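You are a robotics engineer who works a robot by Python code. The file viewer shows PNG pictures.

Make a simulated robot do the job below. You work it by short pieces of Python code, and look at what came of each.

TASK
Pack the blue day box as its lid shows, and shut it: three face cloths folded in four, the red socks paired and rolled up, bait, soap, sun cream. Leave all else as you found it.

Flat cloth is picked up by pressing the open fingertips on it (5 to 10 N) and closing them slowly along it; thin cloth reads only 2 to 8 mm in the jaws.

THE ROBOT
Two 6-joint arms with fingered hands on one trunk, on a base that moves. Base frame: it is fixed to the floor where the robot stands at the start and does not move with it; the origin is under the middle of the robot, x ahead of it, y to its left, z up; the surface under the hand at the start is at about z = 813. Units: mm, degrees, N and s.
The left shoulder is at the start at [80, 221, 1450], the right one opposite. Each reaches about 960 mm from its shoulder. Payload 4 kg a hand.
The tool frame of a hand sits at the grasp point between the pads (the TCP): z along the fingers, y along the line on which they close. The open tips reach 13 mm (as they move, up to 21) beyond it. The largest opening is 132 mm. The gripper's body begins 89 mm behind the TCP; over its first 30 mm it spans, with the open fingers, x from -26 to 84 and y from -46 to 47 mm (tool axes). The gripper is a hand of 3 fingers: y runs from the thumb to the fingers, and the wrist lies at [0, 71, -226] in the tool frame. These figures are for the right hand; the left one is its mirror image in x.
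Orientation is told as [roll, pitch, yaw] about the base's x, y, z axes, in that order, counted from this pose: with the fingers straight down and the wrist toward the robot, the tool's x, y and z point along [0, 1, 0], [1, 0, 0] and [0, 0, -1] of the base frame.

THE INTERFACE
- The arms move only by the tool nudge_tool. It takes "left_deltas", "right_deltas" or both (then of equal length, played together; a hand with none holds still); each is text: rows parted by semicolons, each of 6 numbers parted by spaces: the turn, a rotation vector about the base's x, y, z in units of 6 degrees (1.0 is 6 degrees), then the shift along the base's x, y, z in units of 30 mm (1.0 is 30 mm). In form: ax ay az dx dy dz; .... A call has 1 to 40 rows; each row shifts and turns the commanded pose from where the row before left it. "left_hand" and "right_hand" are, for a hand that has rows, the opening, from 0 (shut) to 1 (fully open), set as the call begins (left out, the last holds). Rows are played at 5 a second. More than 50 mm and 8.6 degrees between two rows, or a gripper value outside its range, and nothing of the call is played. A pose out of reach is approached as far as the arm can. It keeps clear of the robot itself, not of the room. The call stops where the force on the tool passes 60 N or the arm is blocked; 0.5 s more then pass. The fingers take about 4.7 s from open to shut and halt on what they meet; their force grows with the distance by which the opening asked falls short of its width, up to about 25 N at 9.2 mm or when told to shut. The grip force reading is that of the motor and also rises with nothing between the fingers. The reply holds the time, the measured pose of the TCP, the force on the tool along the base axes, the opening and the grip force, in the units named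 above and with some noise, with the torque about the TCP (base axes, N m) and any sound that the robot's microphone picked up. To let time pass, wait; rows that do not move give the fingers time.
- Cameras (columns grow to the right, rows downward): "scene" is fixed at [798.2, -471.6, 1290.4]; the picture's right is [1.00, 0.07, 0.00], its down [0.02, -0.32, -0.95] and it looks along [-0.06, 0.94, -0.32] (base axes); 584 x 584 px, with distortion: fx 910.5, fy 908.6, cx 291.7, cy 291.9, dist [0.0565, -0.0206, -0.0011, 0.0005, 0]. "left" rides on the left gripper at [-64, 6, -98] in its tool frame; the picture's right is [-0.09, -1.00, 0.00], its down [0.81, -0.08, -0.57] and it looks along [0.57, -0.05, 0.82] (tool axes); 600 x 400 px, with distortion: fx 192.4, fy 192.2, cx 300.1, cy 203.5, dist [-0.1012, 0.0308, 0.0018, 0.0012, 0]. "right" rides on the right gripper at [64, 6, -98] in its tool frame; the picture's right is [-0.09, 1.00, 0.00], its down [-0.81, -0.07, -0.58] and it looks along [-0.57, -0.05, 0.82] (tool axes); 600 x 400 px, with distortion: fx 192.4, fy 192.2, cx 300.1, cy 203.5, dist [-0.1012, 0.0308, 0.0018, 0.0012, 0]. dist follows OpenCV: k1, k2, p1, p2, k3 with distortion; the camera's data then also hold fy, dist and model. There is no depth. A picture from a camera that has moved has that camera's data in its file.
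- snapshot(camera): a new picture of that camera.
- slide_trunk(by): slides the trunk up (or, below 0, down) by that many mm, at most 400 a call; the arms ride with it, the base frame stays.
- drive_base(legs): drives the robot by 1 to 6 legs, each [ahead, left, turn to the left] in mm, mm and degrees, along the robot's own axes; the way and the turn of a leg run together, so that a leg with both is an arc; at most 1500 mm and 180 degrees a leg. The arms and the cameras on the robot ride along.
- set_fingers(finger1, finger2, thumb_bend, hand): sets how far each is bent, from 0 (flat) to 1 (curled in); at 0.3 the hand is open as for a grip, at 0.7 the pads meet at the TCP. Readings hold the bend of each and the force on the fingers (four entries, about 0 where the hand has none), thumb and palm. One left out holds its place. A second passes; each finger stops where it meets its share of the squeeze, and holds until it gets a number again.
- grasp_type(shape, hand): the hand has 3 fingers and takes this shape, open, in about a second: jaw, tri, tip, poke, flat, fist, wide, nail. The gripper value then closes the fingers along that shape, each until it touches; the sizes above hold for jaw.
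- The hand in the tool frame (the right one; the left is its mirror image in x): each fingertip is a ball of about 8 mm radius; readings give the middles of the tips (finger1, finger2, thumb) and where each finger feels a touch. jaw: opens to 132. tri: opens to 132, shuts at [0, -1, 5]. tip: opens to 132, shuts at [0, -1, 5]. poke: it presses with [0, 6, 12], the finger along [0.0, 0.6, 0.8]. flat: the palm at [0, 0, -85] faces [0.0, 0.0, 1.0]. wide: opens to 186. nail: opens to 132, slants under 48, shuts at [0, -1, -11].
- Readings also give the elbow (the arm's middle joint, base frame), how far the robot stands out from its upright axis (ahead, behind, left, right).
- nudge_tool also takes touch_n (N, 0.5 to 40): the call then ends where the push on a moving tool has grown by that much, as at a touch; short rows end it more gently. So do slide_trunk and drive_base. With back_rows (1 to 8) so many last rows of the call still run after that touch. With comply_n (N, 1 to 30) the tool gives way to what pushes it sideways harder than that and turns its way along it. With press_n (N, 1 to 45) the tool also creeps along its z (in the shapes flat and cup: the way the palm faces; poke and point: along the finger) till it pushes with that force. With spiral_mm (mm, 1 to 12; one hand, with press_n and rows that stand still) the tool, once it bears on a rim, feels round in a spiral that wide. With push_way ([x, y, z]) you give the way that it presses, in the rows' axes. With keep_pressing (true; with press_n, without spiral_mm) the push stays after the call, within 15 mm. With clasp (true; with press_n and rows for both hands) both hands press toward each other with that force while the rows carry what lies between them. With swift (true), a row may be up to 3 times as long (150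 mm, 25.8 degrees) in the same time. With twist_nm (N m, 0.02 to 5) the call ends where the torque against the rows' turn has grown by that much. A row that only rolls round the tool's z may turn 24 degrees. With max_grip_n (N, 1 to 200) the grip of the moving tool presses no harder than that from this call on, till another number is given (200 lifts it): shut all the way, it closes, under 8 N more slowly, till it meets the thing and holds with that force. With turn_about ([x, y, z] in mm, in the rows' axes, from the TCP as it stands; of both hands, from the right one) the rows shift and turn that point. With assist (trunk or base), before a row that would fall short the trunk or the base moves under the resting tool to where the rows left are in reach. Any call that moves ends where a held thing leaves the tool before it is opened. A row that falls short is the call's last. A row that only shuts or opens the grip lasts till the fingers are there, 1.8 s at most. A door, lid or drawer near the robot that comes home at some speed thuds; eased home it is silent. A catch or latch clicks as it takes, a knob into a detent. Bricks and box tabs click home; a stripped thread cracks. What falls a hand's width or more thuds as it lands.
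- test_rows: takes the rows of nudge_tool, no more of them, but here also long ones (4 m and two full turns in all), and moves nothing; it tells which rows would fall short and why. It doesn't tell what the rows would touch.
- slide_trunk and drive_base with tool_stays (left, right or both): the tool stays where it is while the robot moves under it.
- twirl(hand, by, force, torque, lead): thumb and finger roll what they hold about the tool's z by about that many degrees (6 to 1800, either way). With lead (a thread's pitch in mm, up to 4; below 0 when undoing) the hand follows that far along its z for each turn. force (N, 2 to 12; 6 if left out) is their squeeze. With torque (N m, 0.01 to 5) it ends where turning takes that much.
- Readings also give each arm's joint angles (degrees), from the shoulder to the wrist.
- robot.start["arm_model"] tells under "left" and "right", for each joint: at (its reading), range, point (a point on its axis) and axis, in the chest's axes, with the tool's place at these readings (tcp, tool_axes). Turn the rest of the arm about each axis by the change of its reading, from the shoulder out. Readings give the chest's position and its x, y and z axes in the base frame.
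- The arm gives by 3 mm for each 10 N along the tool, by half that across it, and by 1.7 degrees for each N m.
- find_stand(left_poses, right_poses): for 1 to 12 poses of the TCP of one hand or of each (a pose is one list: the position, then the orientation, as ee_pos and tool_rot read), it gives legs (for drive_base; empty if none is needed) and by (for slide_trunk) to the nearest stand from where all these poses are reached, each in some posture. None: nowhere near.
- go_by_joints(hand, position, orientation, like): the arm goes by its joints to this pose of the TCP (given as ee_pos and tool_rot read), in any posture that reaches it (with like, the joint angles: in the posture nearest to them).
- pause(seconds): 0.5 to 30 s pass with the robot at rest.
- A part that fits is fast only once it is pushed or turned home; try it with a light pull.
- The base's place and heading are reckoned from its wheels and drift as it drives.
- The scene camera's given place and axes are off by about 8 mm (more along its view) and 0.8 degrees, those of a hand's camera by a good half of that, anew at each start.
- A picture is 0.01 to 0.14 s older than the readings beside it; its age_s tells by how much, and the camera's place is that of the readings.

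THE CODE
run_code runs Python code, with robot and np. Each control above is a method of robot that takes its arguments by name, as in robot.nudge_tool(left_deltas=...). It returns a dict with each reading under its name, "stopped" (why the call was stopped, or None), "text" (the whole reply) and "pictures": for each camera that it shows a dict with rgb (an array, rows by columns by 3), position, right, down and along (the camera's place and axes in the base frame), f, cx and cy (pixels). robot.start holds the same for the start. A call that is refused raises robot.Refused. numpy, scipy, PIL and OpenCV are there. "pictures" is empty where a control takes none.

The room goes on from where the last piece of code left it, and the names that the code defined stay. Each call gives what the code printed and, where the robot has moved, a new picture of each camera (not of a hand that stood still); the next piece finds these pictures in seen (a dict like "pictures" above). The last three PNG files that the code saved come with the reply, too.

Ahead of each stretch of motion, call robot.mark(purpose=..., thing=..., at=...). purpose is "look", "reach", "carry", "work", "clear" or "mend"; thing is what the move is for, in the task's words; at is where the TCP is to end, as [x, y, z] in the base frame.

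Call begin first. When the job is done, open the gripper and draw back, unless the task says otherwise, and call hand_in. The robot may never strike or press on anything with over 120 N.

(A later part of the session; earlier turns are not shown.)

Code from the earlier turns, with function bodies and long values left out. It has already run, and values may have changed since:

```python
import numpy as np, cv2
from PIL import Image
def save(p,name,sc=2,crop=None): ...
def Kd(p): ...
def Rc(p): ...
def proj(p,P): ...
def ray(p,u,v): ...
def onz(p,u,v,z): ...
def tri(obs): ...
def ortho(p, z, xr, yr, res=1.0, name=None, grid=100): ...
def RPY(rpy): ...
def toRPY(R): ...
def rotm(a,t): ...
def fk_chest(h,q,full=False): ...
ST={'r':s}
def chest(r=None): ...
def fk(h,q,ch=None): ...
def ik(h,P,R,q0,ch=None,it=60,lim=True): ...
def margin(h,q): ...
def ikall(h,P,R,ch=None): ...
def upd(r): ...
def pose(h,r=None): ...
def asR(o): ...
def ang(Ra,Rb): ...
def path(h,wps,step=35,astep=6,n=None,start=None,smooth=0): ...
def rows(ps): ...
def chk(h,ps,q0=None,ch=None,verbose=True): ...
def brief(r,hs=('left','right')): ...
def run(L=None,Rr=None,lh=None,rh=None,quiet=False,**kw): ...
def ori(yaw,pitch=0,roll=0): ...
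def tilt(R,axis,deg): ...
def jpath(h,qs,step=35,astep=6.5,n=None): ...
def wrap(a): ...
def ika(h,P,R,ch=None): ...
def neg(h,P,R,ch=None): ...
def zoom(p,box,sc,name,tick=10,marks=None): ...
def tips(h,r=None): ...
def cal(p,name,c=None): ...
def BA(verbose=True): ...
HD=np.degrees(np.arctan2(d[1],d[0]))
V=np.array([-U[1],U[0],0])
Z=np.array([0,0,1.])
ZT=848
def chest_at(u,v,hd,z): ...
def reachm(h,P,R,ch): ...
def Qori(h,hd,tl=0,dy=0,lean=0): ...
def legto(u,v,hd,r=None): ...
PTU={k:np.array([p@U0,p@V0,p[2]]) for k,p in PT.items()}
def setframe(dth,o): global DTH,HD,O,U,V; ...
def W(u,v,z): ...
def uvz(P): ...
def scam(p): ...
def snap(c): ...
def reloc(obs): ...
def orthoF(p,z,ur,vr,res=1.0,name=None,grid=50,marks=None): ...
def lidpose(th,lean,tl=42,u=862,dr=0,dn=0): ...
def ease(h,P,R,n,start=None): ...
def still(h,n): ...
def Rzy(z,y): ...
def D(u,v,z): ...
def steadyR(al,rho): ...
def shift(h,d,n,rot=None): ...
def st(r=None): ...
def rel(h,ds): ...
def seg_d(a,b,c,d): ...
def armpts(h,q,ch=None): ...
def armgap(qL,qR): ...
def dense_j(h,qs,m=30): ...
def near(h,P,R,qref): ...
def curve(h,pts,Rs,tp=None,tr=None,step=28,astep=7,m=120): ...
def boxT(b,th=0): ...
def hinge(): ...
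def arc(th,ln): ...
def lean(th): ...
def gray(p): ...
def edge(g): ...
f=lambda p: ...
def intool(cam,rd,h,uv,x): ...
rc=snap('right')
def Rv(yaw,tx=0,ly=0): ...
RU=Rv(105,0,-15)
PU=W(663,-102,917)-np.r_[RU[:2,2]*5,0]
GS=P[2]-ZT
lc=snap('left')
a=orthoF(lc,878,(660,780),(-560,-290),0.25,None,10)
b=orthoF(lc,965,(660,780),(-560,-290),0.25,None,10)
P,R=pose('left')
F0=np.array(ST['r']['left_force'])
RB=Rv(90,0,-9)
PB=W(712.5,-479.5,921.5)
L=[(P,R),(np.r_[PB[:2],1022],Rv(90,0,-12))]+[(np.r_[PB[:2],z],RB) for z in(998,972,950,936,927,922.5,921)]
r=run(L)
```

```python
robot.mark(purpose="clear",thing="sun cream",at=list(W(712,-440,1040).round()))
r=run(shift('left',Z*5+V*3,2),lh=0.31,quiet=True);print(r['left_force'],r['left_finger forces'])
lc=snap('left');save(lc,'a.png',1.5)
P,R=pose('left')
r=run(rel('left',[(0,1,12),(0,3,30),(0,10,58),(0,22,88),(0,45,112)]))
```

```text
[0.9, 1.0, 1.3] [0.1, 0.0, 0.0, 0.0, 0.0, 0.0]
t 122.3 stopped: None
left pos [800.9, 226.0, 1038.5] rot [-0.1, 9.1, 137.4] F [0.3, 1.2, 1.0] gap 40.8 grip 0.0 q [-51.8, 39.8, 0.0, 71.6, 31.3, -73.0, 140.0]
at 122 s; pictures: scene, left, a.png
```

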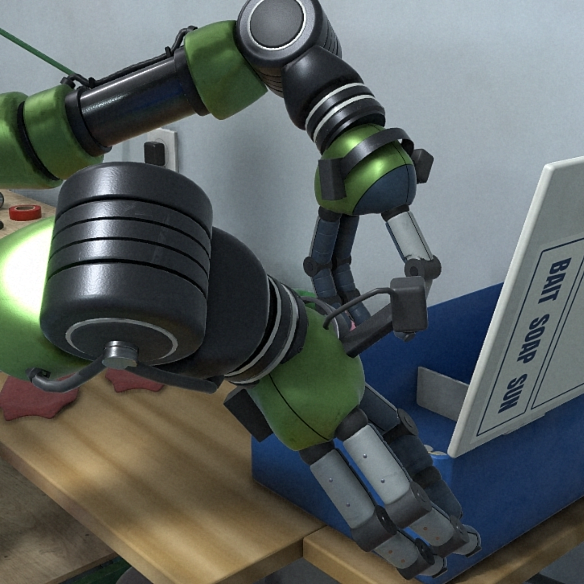

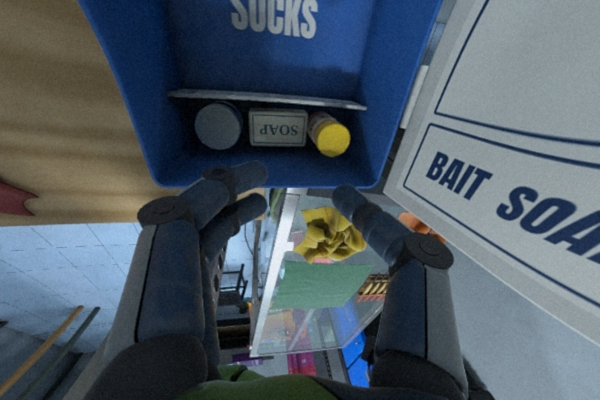

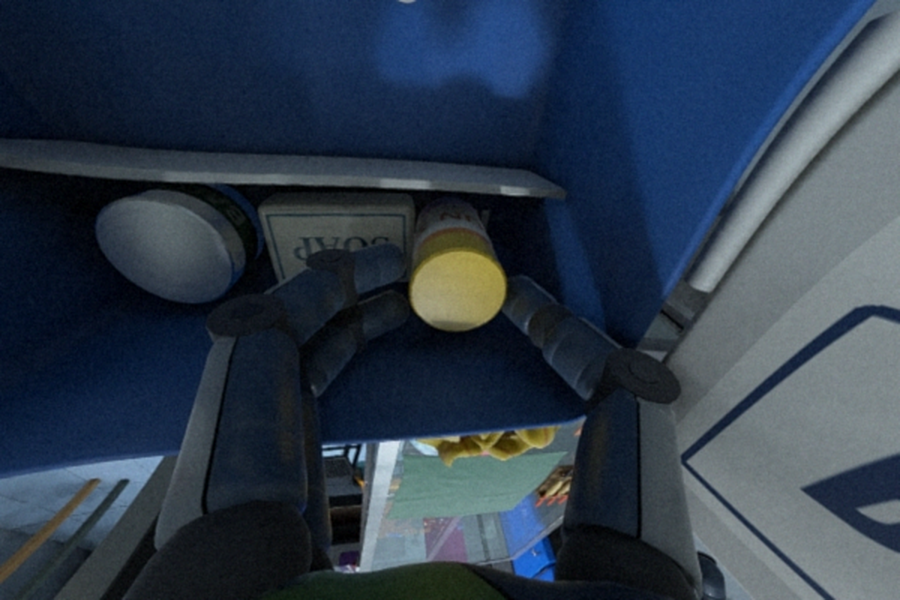

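```python
def legto(u,v,hd,r=None):
    x,y,h=(r or ST['r'])['robot x, y, heading'];d=W(u,v,0)[:2]-[x,y]
    d=rotm(Z,-h)[:2,:2]@d;th=np.radians(wrap(hd-h))
    if abs(th)>1e-3:
        A=np.array([[np.sin(th),-(1-np.cos(th))],[1-np.cos(th),np.sin(th)]])/th;d=np.linalg.solve(A,d)
    return [round(float(d[0]),1),round(float(d[1]),1),round(float(np.degrees(th)),1)]
x,y,h=ST['r']['robot x, y, heading'];print(uvz(np.array([x,y,0])),h,HD)
for bu,zt in((190,1425),(160,1425),(160,1470),(130,1425)):
    ch=chest_at(bu,110,HD,zt);print(bu,zt)
    for h,p,yaw in[('left',(792,251,860),106),('left',(720,265,930),108),('left',(646,277,868),109),('right',(737,-24,860),-124),('right',(670,-15,930),-122),('right',(609,-6,868),-121)]:
        print('  ',h,p,neg(h,W(*p),Rv(yaw),ch),round(reachm(h,W(*p),Rv(yaw),ch)))
```

```text
[244.6 -96.3   0. ] 50.4 47.23023730211193
190 1425
   left (792, 251, 860) [ -1.3  19.1   0.   77.6  38.1 -84.2 107.7] 114
   left (720, 265, 930) [  0.2   9.2   0.  103.1  38.  -96.2 117.6] 215
   left (646, 277, 868) [  2.1  -3.9   0.  107.8  37.9 -90.1 111.7] 236
   right (737, -24, 860) [ -3.8   7.3   0.   93.6  31.6 -76.  126.9] 174
   right (670, -15, 930) [ -5.7  -0.2   0.  114.4  30.6 -87.5 133.7] 268
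   right (609, -6, 868) [ -8.3 -11.2   0.  114.8  30.6 -77.6 129.6] 270
160 1425
   left (792, 251, 860) [ -1.3  24.3   0.   69.8  38.3 -82.2 106. ] 89
   left (720, 265, 930) [  0.2  13.6   0.   97.2  37.9 -95.1 116.7] 189
   left (646, 277, 868) [  2.    0.6   0.  102.9  37.9 -89.8 111.6] 214
   right (737, -24, 860) [ -3.5  12.    0.   87.6  31.8 -75.  126. ] 151
   right (670, -15, 930) [ -5.2   4.2   0.  109.3  30.8 -87.1 133. ] 243
   right (609, -6, 868) [ -7.6  -6.6   0.  110.5  30.9 -78.2 129.2] 249
160 1470
   left (792, 251, 860) [ -1.3  25.2   0.   60.8  39.3 -75.9 100.8] 64
   left (720, 265, 930) [  0.2  12.3   0.   91.3  37.7 -89.4 112.3] 165
   left (646, 277, 868) [  2.    0.2   0.   95.8  38.2 -83.9 107. ] 184
   right (737, -24, 860) [ -3.5  12.    0.   80.   33.2 -68.7 121.7] 123
   right (670, -15, 930) [ -5.2   2.6   0.  103.5  31.2 -80.7 129.2] 217
   right (609, -6, 868) [ -7.6  -7.1   0.  103.5  31.9 -71.8 125.1] 217
130 1425
   left (792, 251, 860) [ -1.2  30.    0.   60.7  38.6 -79.6 103.8] 64
   left (720, 265, 930) [  0.2  18.1   0.   90.9  37.8 -93.6 115.6] 163
   left (646, 277, 868) [  1.8   5.1   0.   97.6  37.9 -89.1 111.3] 191
   right (737, -24, 860) [ -3.3  16.7   0.   81.   32.2 -73.6 124.8] 126
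   right (670, -15, 930) [ -4.9   8.6   0.  103.9  31.  -86.4 132.2] 218
   right (609, -6, 868) [ -7.   -2.1   0.  105.9  31.2 -78.4 128.6] 228
at 122 s; pictures: none, as the robot has not moved
```

```python
robot.mark(purpose="reach",thing="red socks",at=list(W(792,251,960).round()))
r=upd(robot.drive_base(legs=[legto(175,110,HD)]));brief(r);print(r['robot x, y, heading'],uvz(pose('left')[0]),uvz(pose('right')[0]))
L=path('left',[(W(780,245,985),Rv(106,-18))],n=16)
Rr=path('right',[(W(725,-30,985),Rv(-124,18))],n=16)
QL=chk('left',L);QR=chk('right',Rr);print([round(armgap(a,b)) for a,b in zip(QL,QR)])
for p in Rr[::2]:print(uvz(p[0]+np.array([[0,30,5],[0,-30,5],[84,0,-100]])@p[1].T).round().tolist())
```

```text
t 124.8 stopped: None
left pos [608.2, 283.7, 1037.7] rot [0.0, 8.9, 134.3] F [-0.1, 1.6, 1.2] gap 40.8 grip 0.1 q [-51.8, 40.0, 0.0, 71.2, 31.3, -73.0, 140.0]
right pos [634.0, 39.1, 1004.3] rot [42.0, 0.3, -95.8] F [0.5, 2.2, 1.2] gap 21.2 grip 0.0 q [76.9, -17.0, 0.0, 133.3, 53.1, -93.5, 65.3]
[37.3, 198.5, 47.4] [ 624.  -249.6 1037.7] [ 462.  -434.7 1004.3]
left n 16 err 0.0 margin 27.3 maxdj 5.7 end q [ -4.5  13.5   0.  104.7  31.5 -87.3 111.3]
right n 16 err 0.0 margin 7.6 maxdj 7.2 end q [ -9.6   4.8   0.  116.3  17.6 -81.5 130.8]
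[241, 241, 241, 240, 239, 238, 237, 237, 237, 237, 238, 239, 240, 242, 245, 248, 252]
[[440.0, -455.0, 1000.0], [488.0, -419.0, 1001.0], [459.0, -431.0, 1135.0]]
[[474.0, -406.0, 998.0], [520.0, -368.0, 998.0], [497.0, -386.0, 1132.0]]
[[507.0, -356.0, 996.0], [552.0, -316.0, 995.0], [535.0, -339.0, 1130.0]]
[[541.0, -306.0, 993.0], [584.0, -264.0, 992.0], [573.0, -293.0, 1127.0]]
[[575.0, -256.0, 991.0], [616.0, -212.0, 990.0], [611.0, -247.0, 1123.0]]
[[608.0, -206.0, 988.0], [648.0, -161.0, 987.0], [650.0, -200.0, 1119.0]]
[[642.0, -156.0, 986.0], [680.0, -109.0, 985.0], [688.0, -153.0, 1115.0]]
[[676.0, -106.0, 983.0], [711.0, -58.0, 983.0], [727.0, -105.0, 1111.0]]
[[710.0, -56.0, 980.0], [743.0, -6.0, 980.0], [766.0, -57.0, 1106.0]]
at 125 s; pictures: scene, right, left
```

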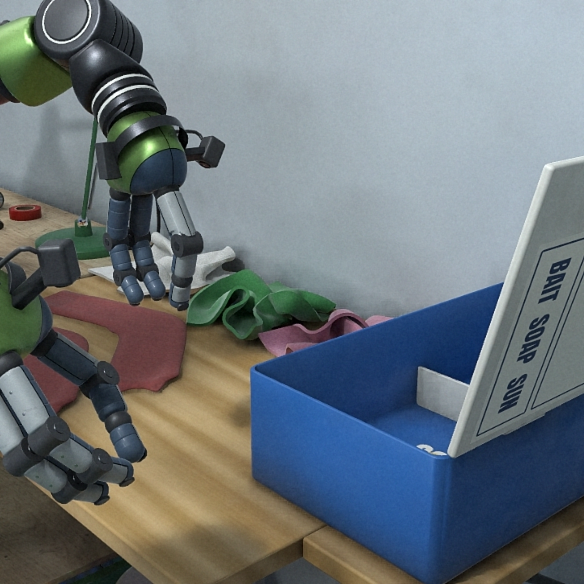

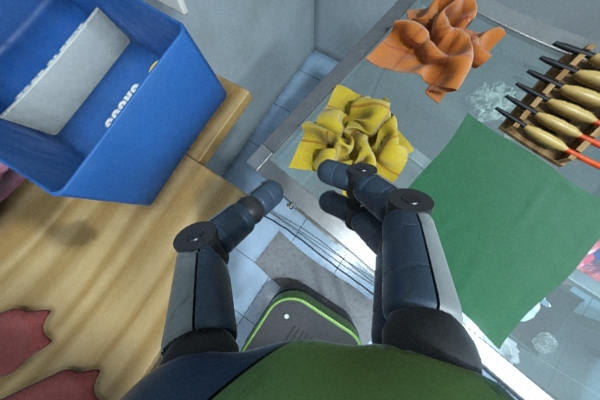

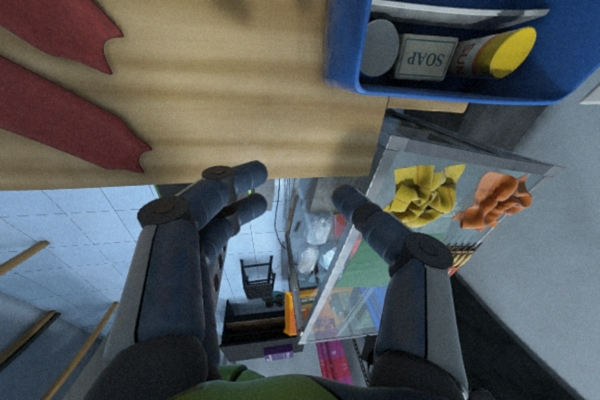

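```python
r=run(L,Rr,lh=0.34,rh=0.34,max_grip_n=200)
def both(z,ur,vr,res,name,grid=20,marks=None,stack=0):
    global lc,rc
    lc=snap('left');rc=snap('right')
    a=orthoF(lc,z,ur,vr,res,None,grid,marks);b=orthoF(rc,z,ur,vr,res,None,grid,marks)
    im=np.concatenate([a,b],stack);im=(255*(im/255.)**0.8).astype(np.uint8);Image.fromarray(im).save(name)
both(855,(520,920),(-160,400),0.6,'a.png',marks=[PTU[k] for k in('s1a','s1b','s2a','s2c','s2d')])
```

```text
t 129.3 stopped: None
left pos [349.7, 734.2, 985.1] rot [-17.9, 0.2, 153.1] F [0.1, 0.9, 2.5] gap 44.5 grip 0.1 q [-4.7, 12.9, 0.0, 106.1, 31.5, -87.7, 111.6]
right pos [515.6, 507.2, 985.2] rot [18.1, 0.0, -76.5] F [0.2, 0.2, 0.4] gap 43.0 grip 0.1 q [-9.2, 4.0, 0.0, 117.6, 18.1, -81.8, 130.3]
at 129 s; pictures: scene, right, left, a.png
```

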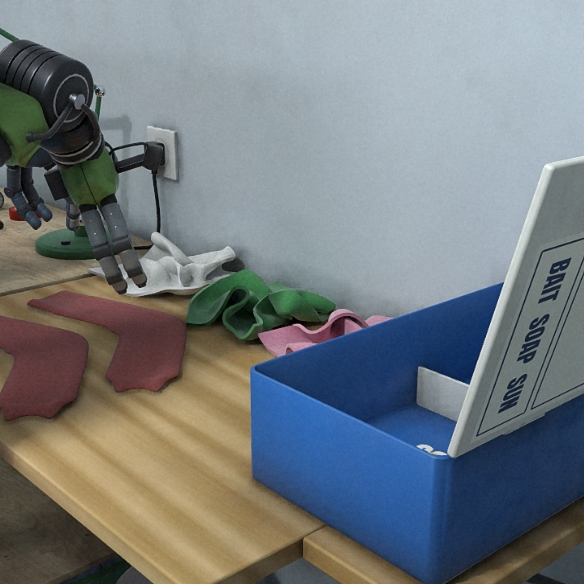

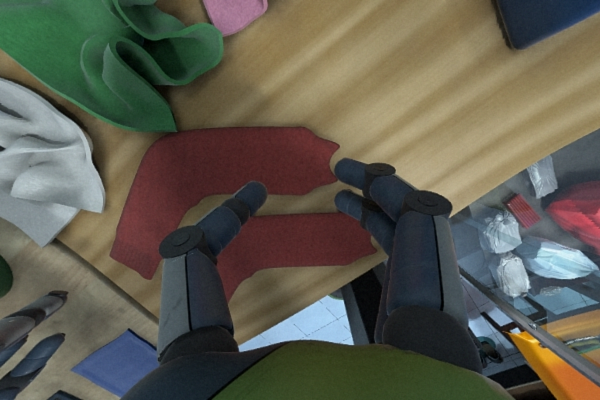

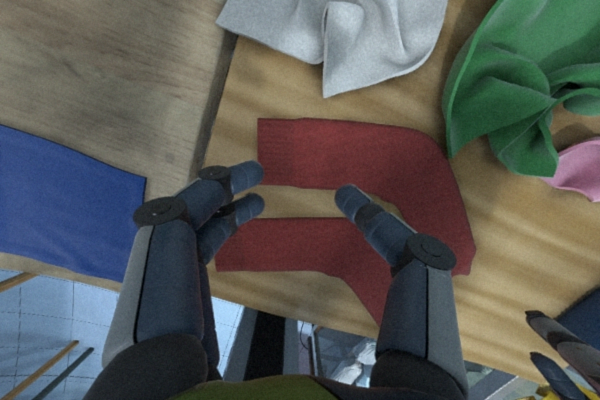

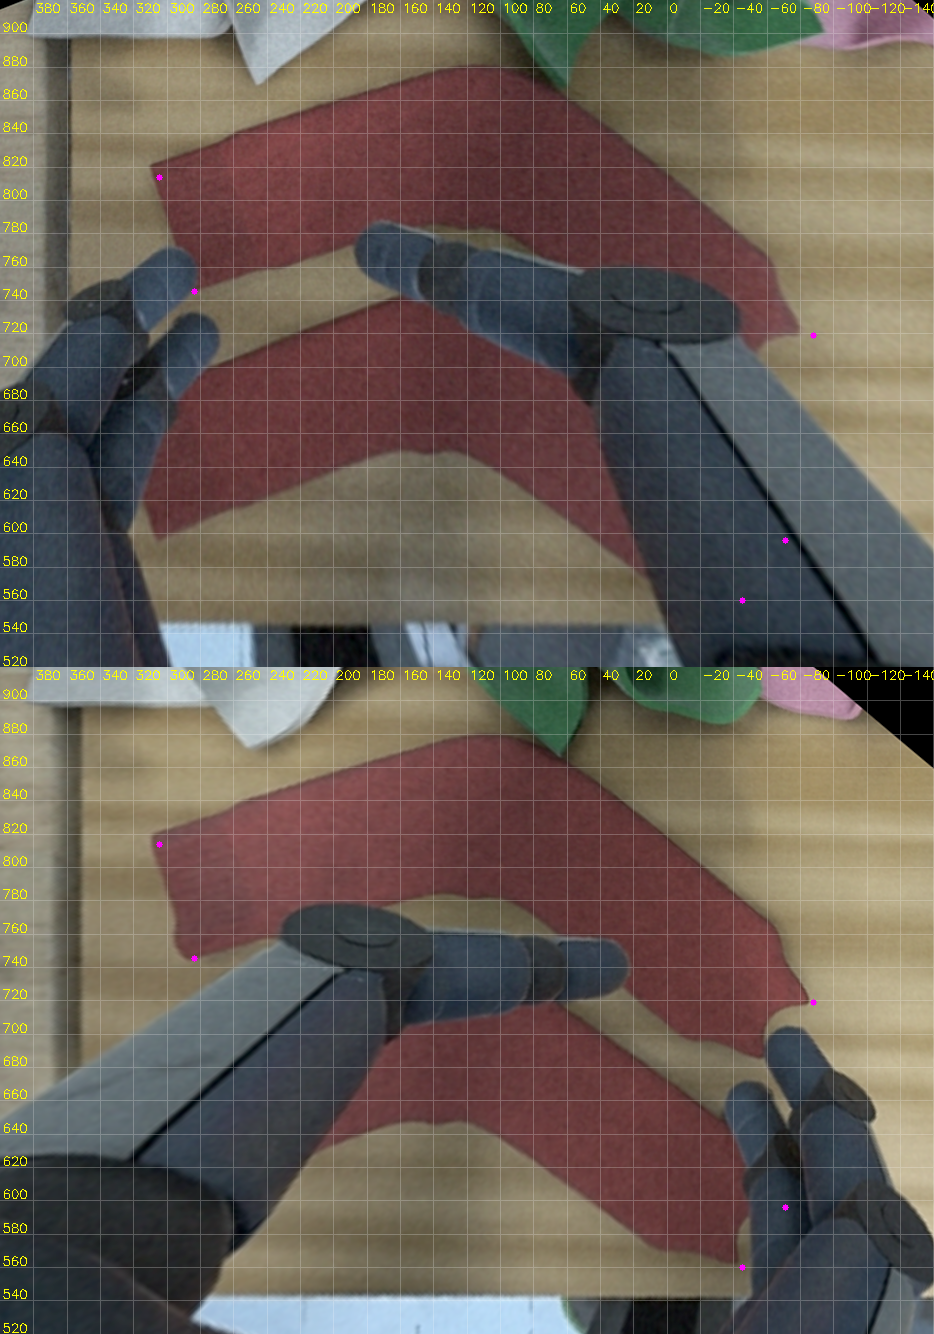

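```python
GL=W(797,253,873);GR=W(739,-21,873)
robot.mark(purpose="reach",thing="red socks",at=list(GL.round()))
r=run(ease('left',GL,Rv(106),8),ease('right',GR,Rv(-126),8))
FL0=np.array(r['left_force']);FR0=np.array(r['right_force'])
r=run(still('left',5),still('right',5),press_n=7);st()
```

```text
t 131.5 stopped: None
left pos [356.6, 751.9, 873.3] rot [-0.1, -0.1, 153.4] F [0.5, 1.2, 2.0] gap 44.5 grip 0.1 q [-1.3, 22.1, 0.0, 75.7, 37.9, -84.9, 108.1]
right pos [518.8, 523.1, 873.0] rot [0.4, 0.1, -78.8] F [0.6, -0.8, 0.8] gap 43.0 grip 0.1 q [-4.1, 9.3, 0.0, 93.5, 30.2, -76.0, 129.7]
t 133.0 stopped: None
left pos [356.7, 751.8, 867.7] rot [-0.1, -0.1, 153.4] F [0.1, 0.8, 1.6] gap 44.5 grip 0.1 q [-1.3, 22.2, 0.0, 74.5, 38.0, -84.0, 107.5]
right pos [519.2, 523.6, 865.8] rot [0.0, -0.3, -78.8] F [1.1, -0.8, 7.9] gap 45.8 grip 0.0 q [-4.2, 9.7, 0.0, 91.8, 30.2, -75.3, 129.4]
  left uvz [796.9 252.9 867.7] F uvz [-0.6  0.  -0.4] ff [0.0, 0.1, 0.1, 0.0, 0.0, 0.0] tips [[-12.1, 29.4, 5.2], [12.0, 30.1, 4.2], [-0.1, -30.8, 4.0]]
  right uvz [739.7 -21.4 865.8] F uvz [ 0.3 -0.4  7.1] ff [0.0, 0.1, 0.0, 0.0, 0.0, 0.0] tips [[11.6, 29.0, 5.3], [-12.3, 30.6, 5.0], [-0.7, -31.2, 3.7]]
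at 133 s; pictures: scene, right, left
```

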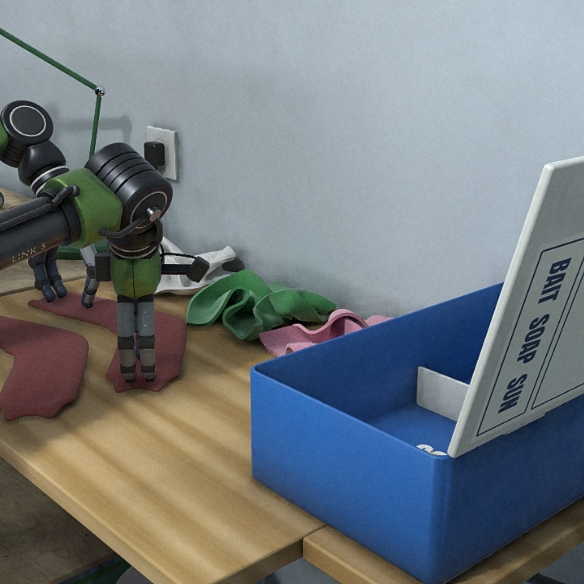

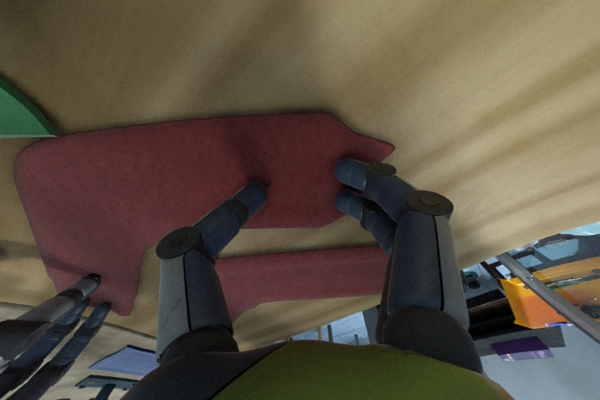

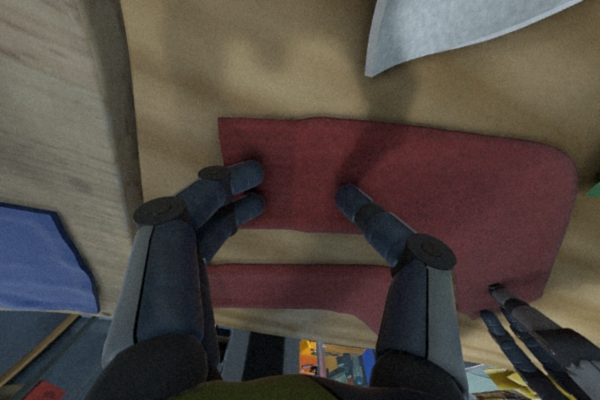

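```python
r=run(still('left',4),press_n=9,quiet=True);st()
r=run(still('left',8),still('right',8),lh=0,rh=0,press_n=8);st()
```

```text
left uvz [796.9 252.7 865.8] F uvz [-0.7  0.2  7. ] ff [0.1, 0.1, 0.1, 0.0, 0.0, 0.0] tips [[-12.1, 29.4, 5.2], [12.0, 30.1, 4.2], [-0.1, -30.8, 4.0]]
  right uvz [739.8 -21.2 866.2] F uvz [ 0.3 -0.8  7.9] ff [0.0, 0.0, 0.0, 0.0, 0.1, 0.0] tips [[11.8, 30.9, 4.6], [-12.3, 30.6, 5.0], [-0.7, -31.2, 3.7]]
t 139.0 stopped: None
left pos [358.1, 751.4, 865.2] rot [-0.2, 0.2, 153.3] F [0.8, -1.4, 8.5] gap 2.8 grip 25.0 q [-1.3, 22.3, 0.0, 73.7, 38.3, -83.5, 107.0]
right pos [518.7, 524.0, 864.9] rot [0.1, 0.2, -78.7] F [-1.3, 1.0, 7.4] gap 3.8 grip 24.9 q [-4.0, 9.5, 0.0, 91.7, 30.8, -74.8, 128.9]
  left uvz [797.5 251.6 865.2] F uvz [-1.7 -2.   6.5] ff [0.0, 0.1, 0.1, 0.1, 0.1, 0.0] tips [[-12.5, 1.5, 3.7], [11.4, 1.1, 4.1], [0.0, -14.3, 3.7]]
  right uvz [739.7 -20.7 864.9] F uvz [0.  2.6 6.6] ff [0.0, 0.1, 0.1, 0.0, 0.1, 0.0] tips [[11.8, -0.1, 3.8], [-12.0, -0.1, 3.7], [-0.1, -14.5, 3.0]]
at 139 s; pictures: scene, right, left
```

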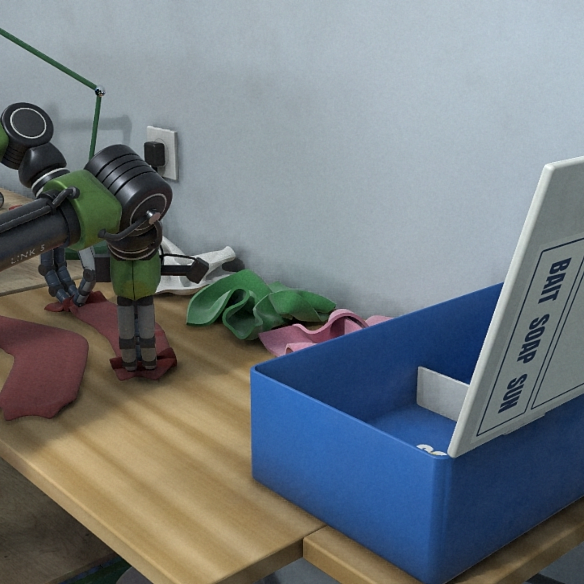

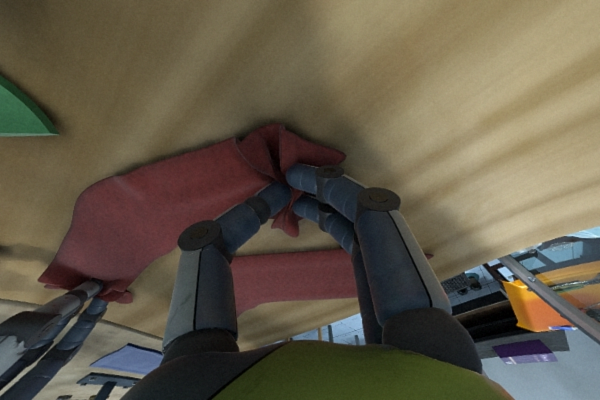

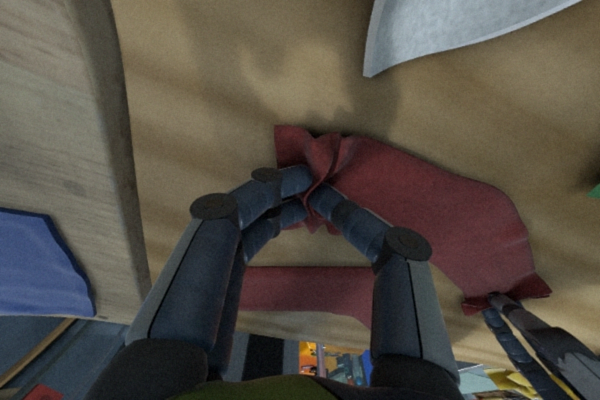

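```python
TL=W(656.9,255.5,874);TR=W(620.2,8.2,874)
RL=Rv(109.6);RR=Rv(-122.4)
robot.mark(purpose="carry",thing="red socks",at=list(TL.round()))
Pl=pose('left')[0];Pr=pose('right')[0]
L=path('left',[(Pl+D(0,-8,30),Rv(106)),(Pl+D(-25,-10,65),Rv(107)),(TL+D(45,-3,62),RL),(TL+D(28,-2,40),RL)],n=12,smooth=1)
Rr=path('right',[(Pr+D(3,10,30),Rv(-126)),(Pr+D(-20,15,65),Rv(-125)),(TR+D(45,0,62),RR),(TR+D(28,0,40),RR)],n=12,smooth=1)
r=run(L,Rr);st()
both(865,(520,920),(-160,400),0.6,'a.png')
```

```text
t 142.0 stopped: None
left pos [278.6, 670.8, 910.7] rot [-0.1, -0.3, 156.5] F [0.2, 1.0, 2.0] gap 2.5 grip 25.1 q [-1.6, 5.1, 0.0, 105.1, 36.7, -92.8, 118.4]
right pos [435.2, 475.5, 909.8] rot [-0.2, -0.4, -75.4] F [0.5, -0.4, -0.2] gap 3.2 grip 24.9 q [-9.4, -1.8, 0.0, 112.8, 28.5, -83.0, 135.8]
  left uvz [684.4 255.2 910.7] F uvz [-0.4  0.1  0. ] ff [0.0, 0.0, 0.0, 0.0, 0.0, 0.0] tips [[-12.5, 1.5, 3.7], [11.4, 1.1, 4.1], [0.0, -14.3, 3.7]]
  right uvz [647.4   7.6 909.8] F uvz [ 0.2  0.3 -1. ] ff [0.1, 0.0, 0.0, 0.1, 0.0, 0.0] tips [[11.5, -1.8, 3.2], [-12.0, -0.1, 3.7], [-0.8, -14.7, 3.3]]
at 142 s; pictures: scene, right, left, a.png
```

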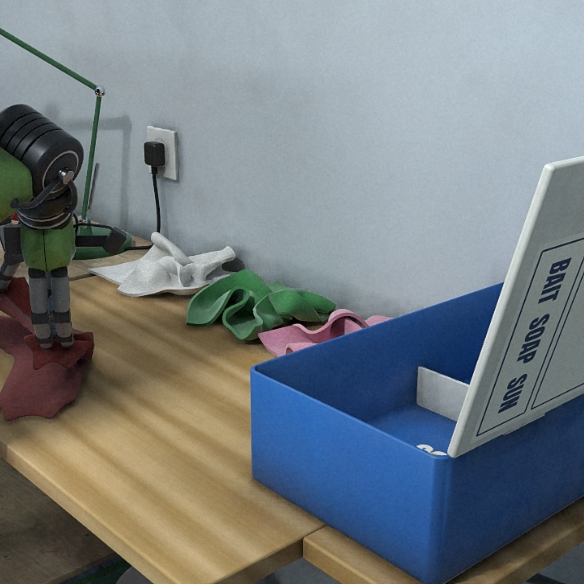

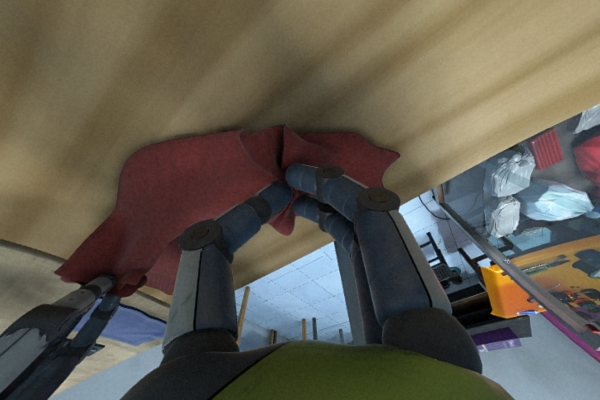

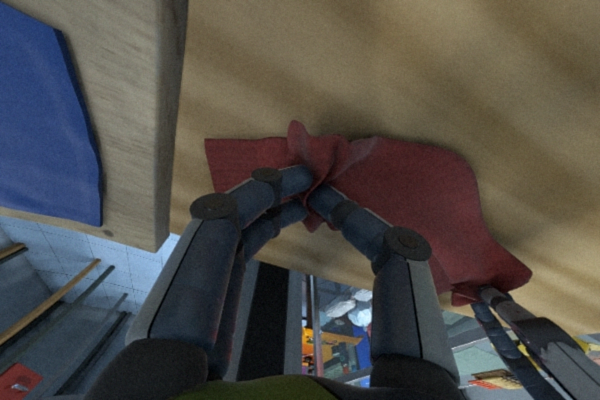

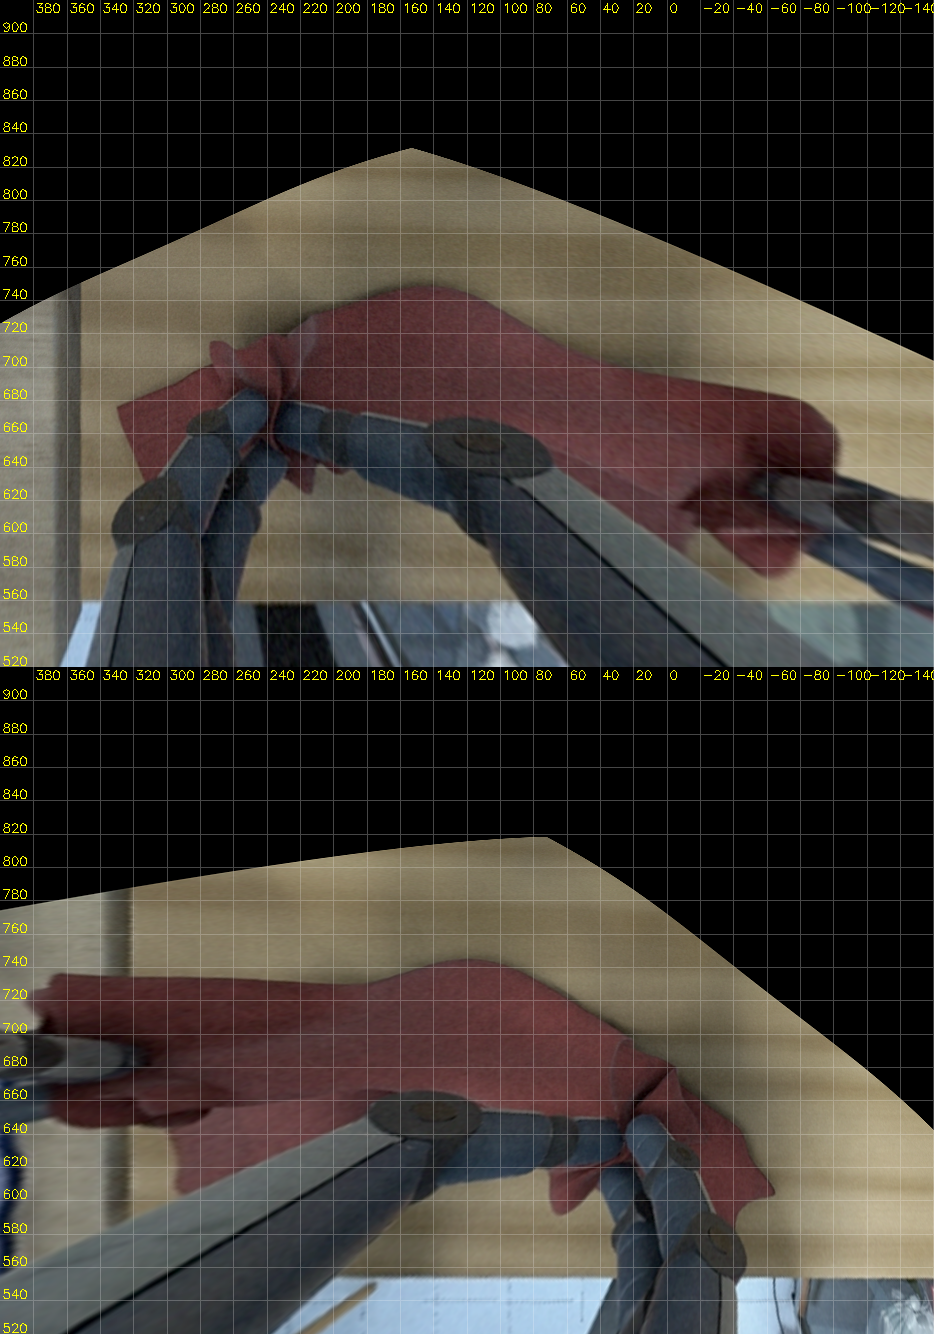

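```python
TL=W(658,256,875);TR=W(621,8,875)
r=run(ease('left',TL,RL,5),ease('right',TR,RR,5));st()
yl=RL[:,1];yr=RR[:,1]
Pl=pose('left')[0];Pr=pose('right')[0]
ts=np.clip(np.arange(0,10)/8,0,1)
robot.mark(purpose="work",thing="red socks",at=list((TL+yl*17).round()))
r=run([(Pl+yl*17*t-Z*1.5*min(1,4*t),RL) for t in ts],[(Pr+yr*17*t-Z*1.5*min(1,4*t),RR) for t in ts],lh=0.36,rh=0.36);st()
```

```text
t 144.2 stopped: None
left pos [260.8, 651.9, 874.9] rot [-0.1, -0.3, 157.0] F [0.4, 0.9, 2.7] gap 2.5 grip 24.9 q [-1.7, 0.2, 0.0, 104.8, 36.5, -88.3, 115.7]
right pos [416.1, 456.1, 875.4] rot [0.3, -0.1, -75.4] F [1.1, 0.7, 0.6] gap 3.2 grip 25.5 q [-10.4, -7.2, 0.0, 112.5, 28.5, -76.9, 133.6]
  left uvz [658.4 255.4 874.9] F uvz [-0.3 -0.1  0.7] ff [0.0, 0.1, 0.0, 0.0, 0.0, 0.0] tips [[-12.5, 1.5, 3.7], [11.4, 1.1, 4.1], [0.0, -14.3, 3.7]]
  right uvz [620.1   8.5 875.4] F uvz [ 1.4  0.7 -0.2] ff [0.0, 0.1, 0.0, 0.0, 0.1, 0.0] tips [[11.5, -1.8, 3.2], [-12.0, -0.1, 3.7], [-0.8, -14.7, 3.3]]
t 146.2 stopped: None
left pos [244.4, 658.1, 873.4] rot [-0.1, -0.3, 157.0] F [0.5, 0.7, 1.3] gap 48.5 grip 0.0 q [0.8, -0.9, 0.0, 105.6, 37.2, -89.6, 113.7]
right pos [420.4, 439.0, 874.0] rot [0.3, 0.0, -75.4] F [0.8, 0.0, -0.4] gap 47.5 grip 0.0 q [-8.1, -9.1, 0.0, 114.0, 29.6, -77.7, 131.4]
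  left uvz [651.8 271.7 873.4] F uvz [-0.4 -0.3 -0.7] ff [0.1, 0.0, 0.0, 0.0, 0.0, 0.0] tips [[-11.9, 31.9, 5.1], [12.3, 31.7, 5.2], [-0.1, -33.1, 4.2]]
  right uvz [610.5  -6.3 874. ] F uvz [ 0.7  0.4 -1.2] ff [0.0, 0.0, 0.1, 0.0, 0.0, 0.0] tips [[12.2, 32.9, 5.1], [-11.6, 31.9, 4.9], [0.2, -33.4, 3.8]]
at 146 s; pictures: scene, right, left
```

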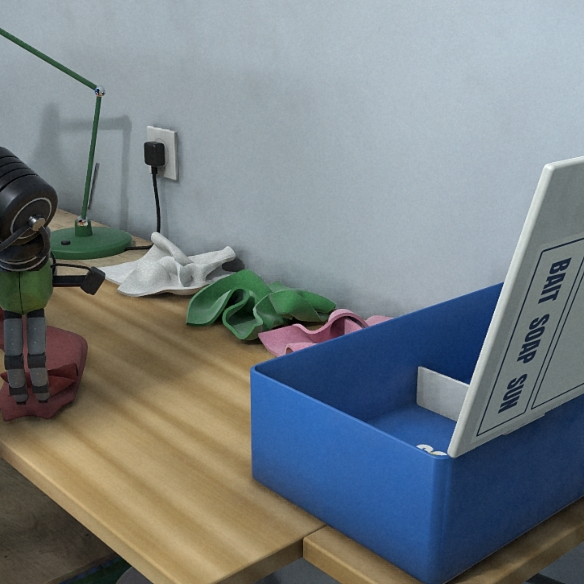

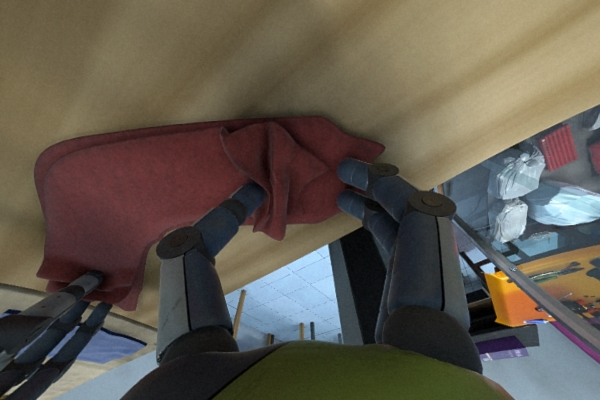

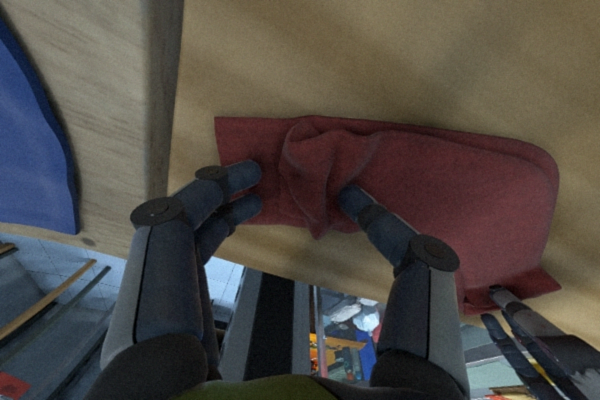

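```python
def gam(im,g=0.65): return (255*(im/255.)**g).astype(np.uint8)
lc=snap('left');rc=snap('right')
zoom(gam(lc['rgb']),(190,90,430,270),5.5,'a.png',1000)
zoom(gam(rc['rgb']),(180,90,420,270),5.5,'b.png',1000)
zoom(gam(snap('scene')['rgb']),(0,300,130,440),8,'c.png',1000)
```

```text
at 146 s; pictures: a.png, b.png, c.png
```

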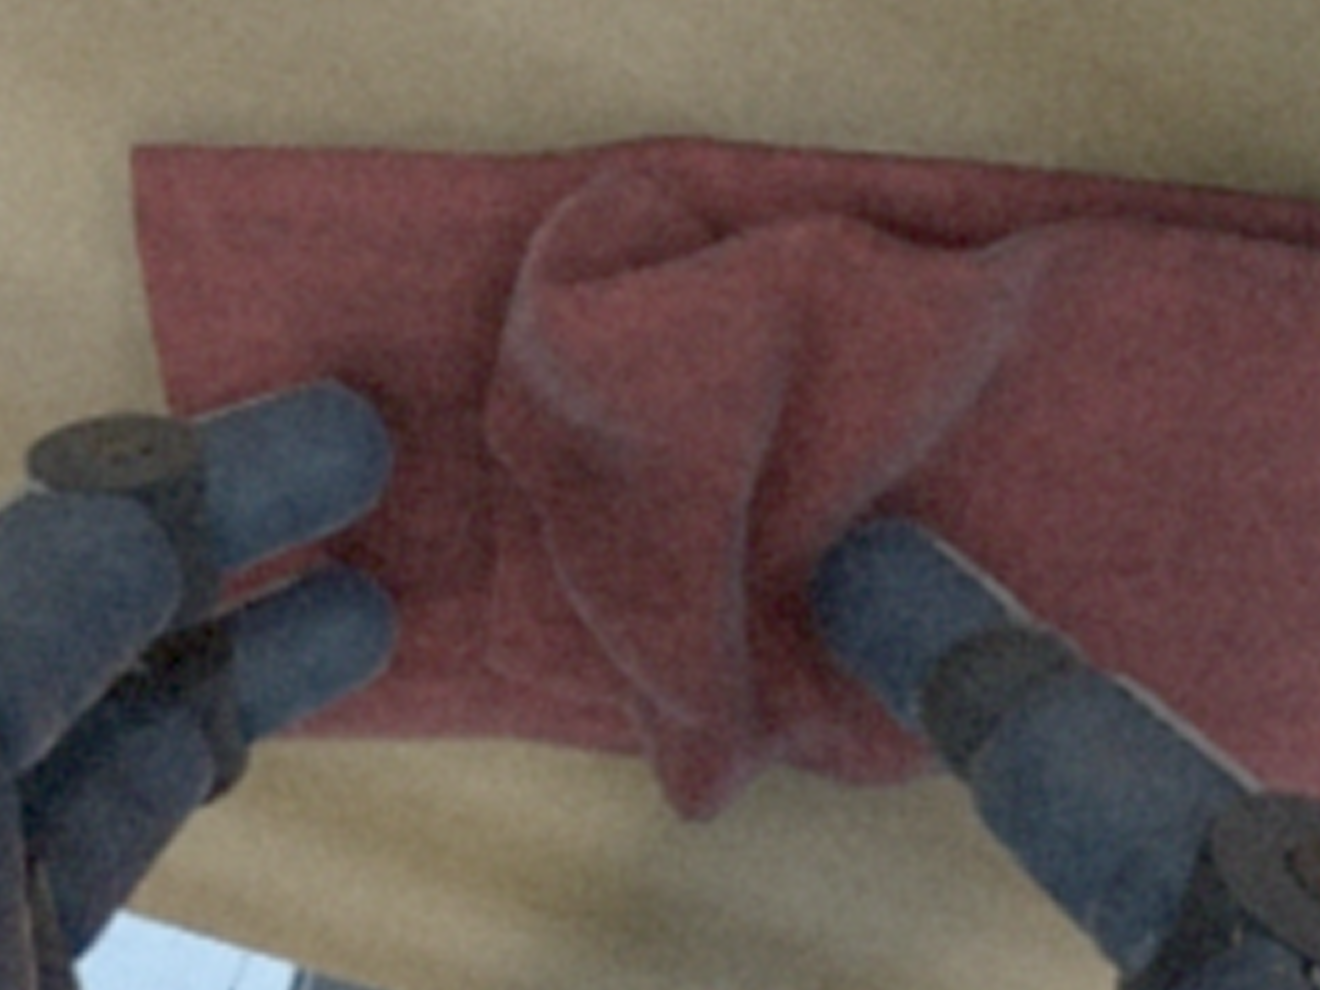

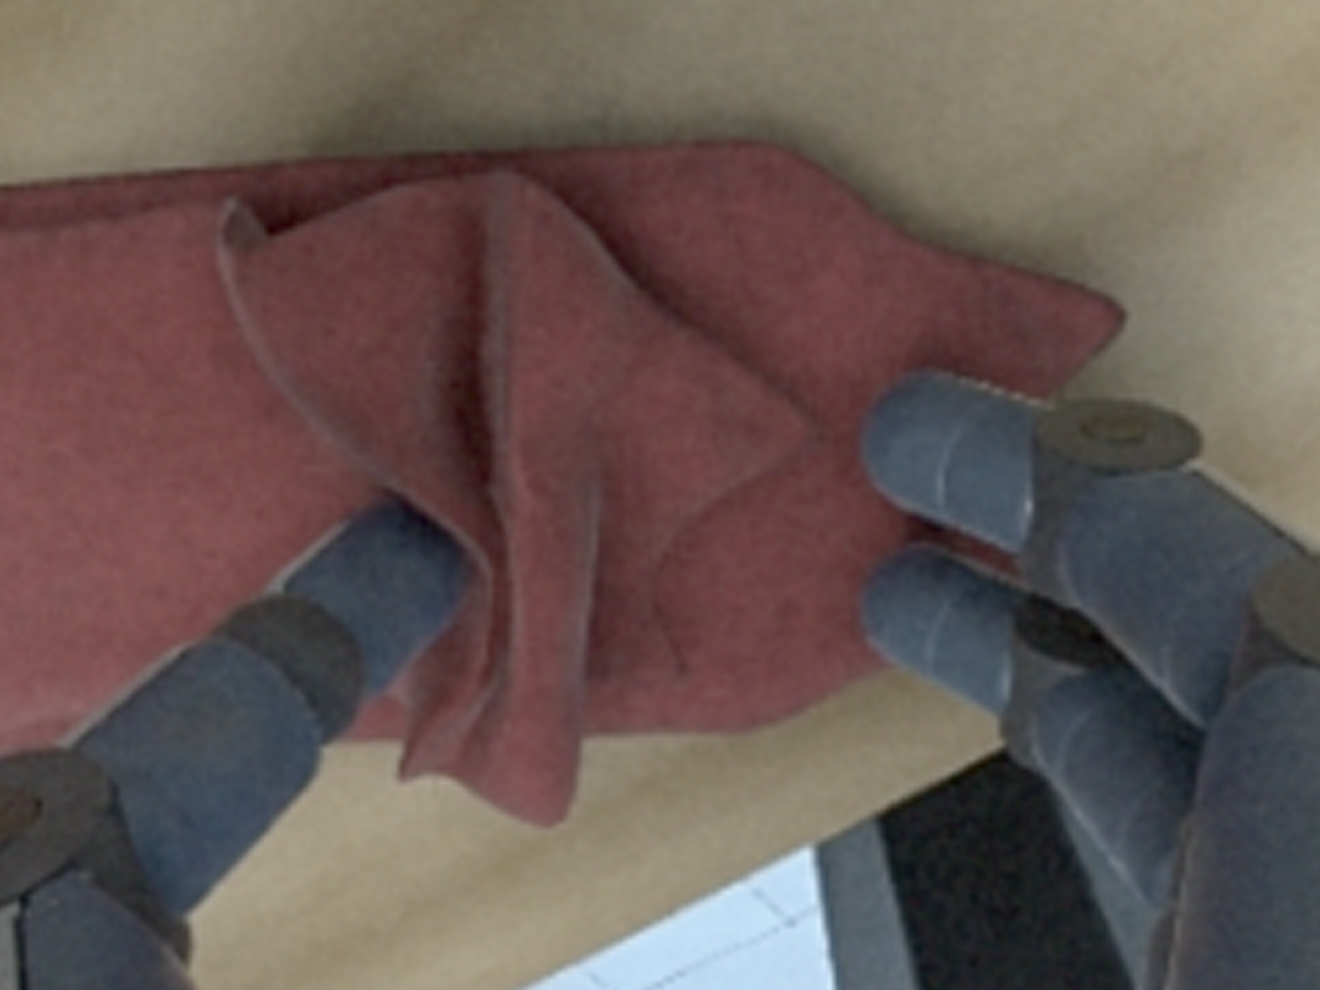

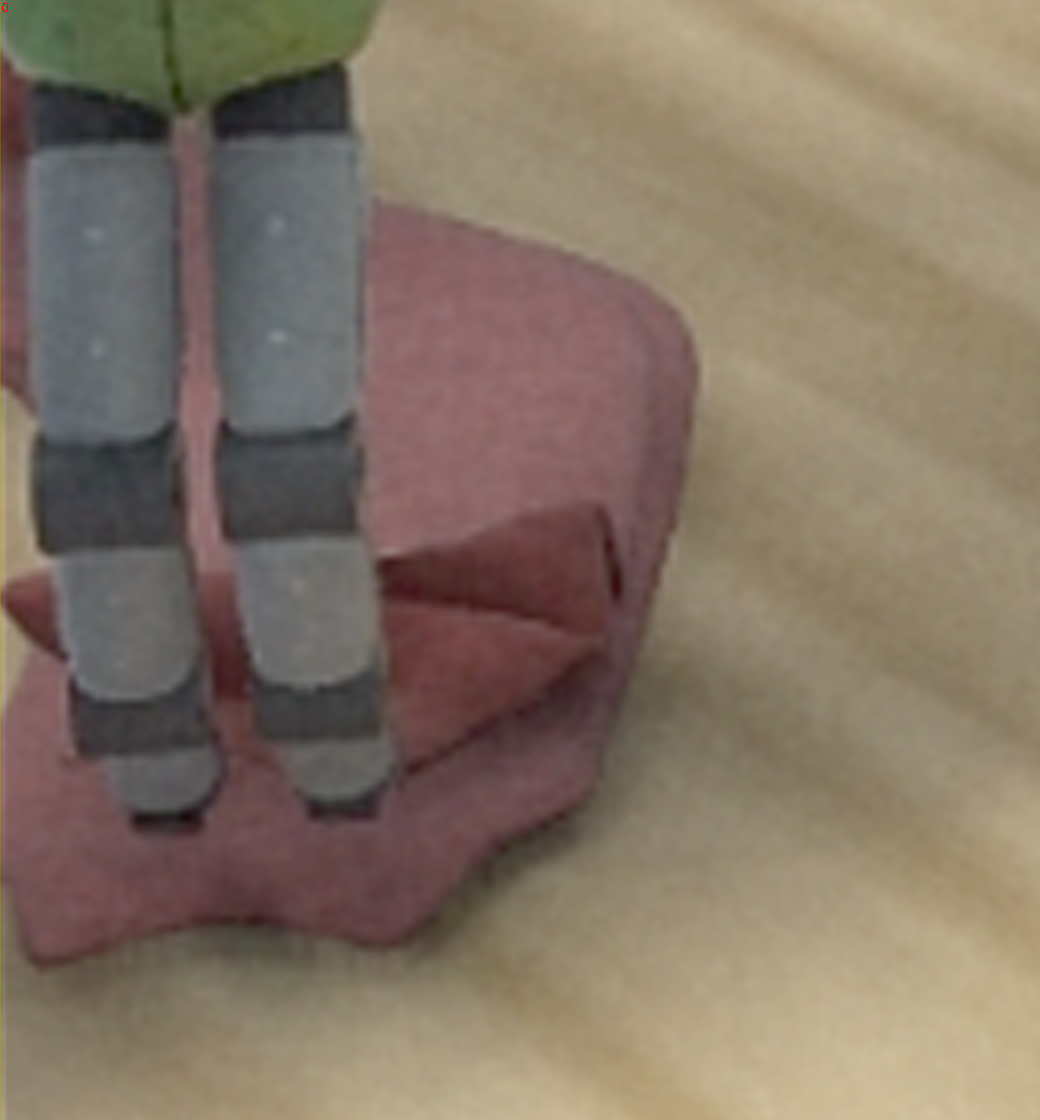

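```python
Pl=pose('left')[0];Pr=pose('right')[0]
ds=[0,3,10,20,30,40,50,60,70,80]
robot.mark(purpose="work",thing="red socks",at=list((Pl+yl*75).round()))
r=run([(Pl+yl*d*0.95-Z*2.5*(d>0),RL) for d in ds],[(Pr+yr*d*1.05-Z*3*(d>0),RR) for d in ds]);st()
lc=snap('left');rc=snap('right')
Image.fromarray(np.r_[cv2.resize(gam(lc['rgb'])[70:290,150:600],None,fx=2.8,fy=2.8,interpolation=2),cv2.resize(gam(rc['rgb'])[70:290,0:450],None,fx=2.8,fy=2.8,interpolation=2)]).save('a.png')
```

```text
t 148.5 stopped: None
left pos [174.9, 687.5, 870.8] rot [0.4, 0.0, 157.0] F [0.2, 1.1, 1.9] gap 47.5 grip 0.1 q [12.6, -3.3, 0.0, 107.7, 40.0, -96.7, 104.9]
right pos [441.5, 358.7, 871.4] rot [0.3, 0.1, -75.4] F [0.6, 1.3, 1.5] gap 46.5 grip 0.1 q [5.4, -16.4, 0.0, 119.8, 35.0, -83.4, 119.4]
  left uvz [626.2 342.7 870.8] F uvz [-0.3  0.2 -0.1] ff [0.1, 0.0, 0.1, 0.0, 0.0, 0.2] tips [[-11.9, 31.9, 5.1], [12.3, 31.7, 5.2], [-0.1, -33.1, 4.2]]
  right uvz [565.9 -76.3 871.4] F uvz [1.5 1.4 0.7] ff [0.0, 0.0, 0.1, 0.0, 0.0, 0.0] tips [[12.2, 32.9, 5.1], [-11.6, 31.9, 4.9], [0.2, -30.7, 4.4]]
at 149 s; pictures: scene, right, left, a.png
```

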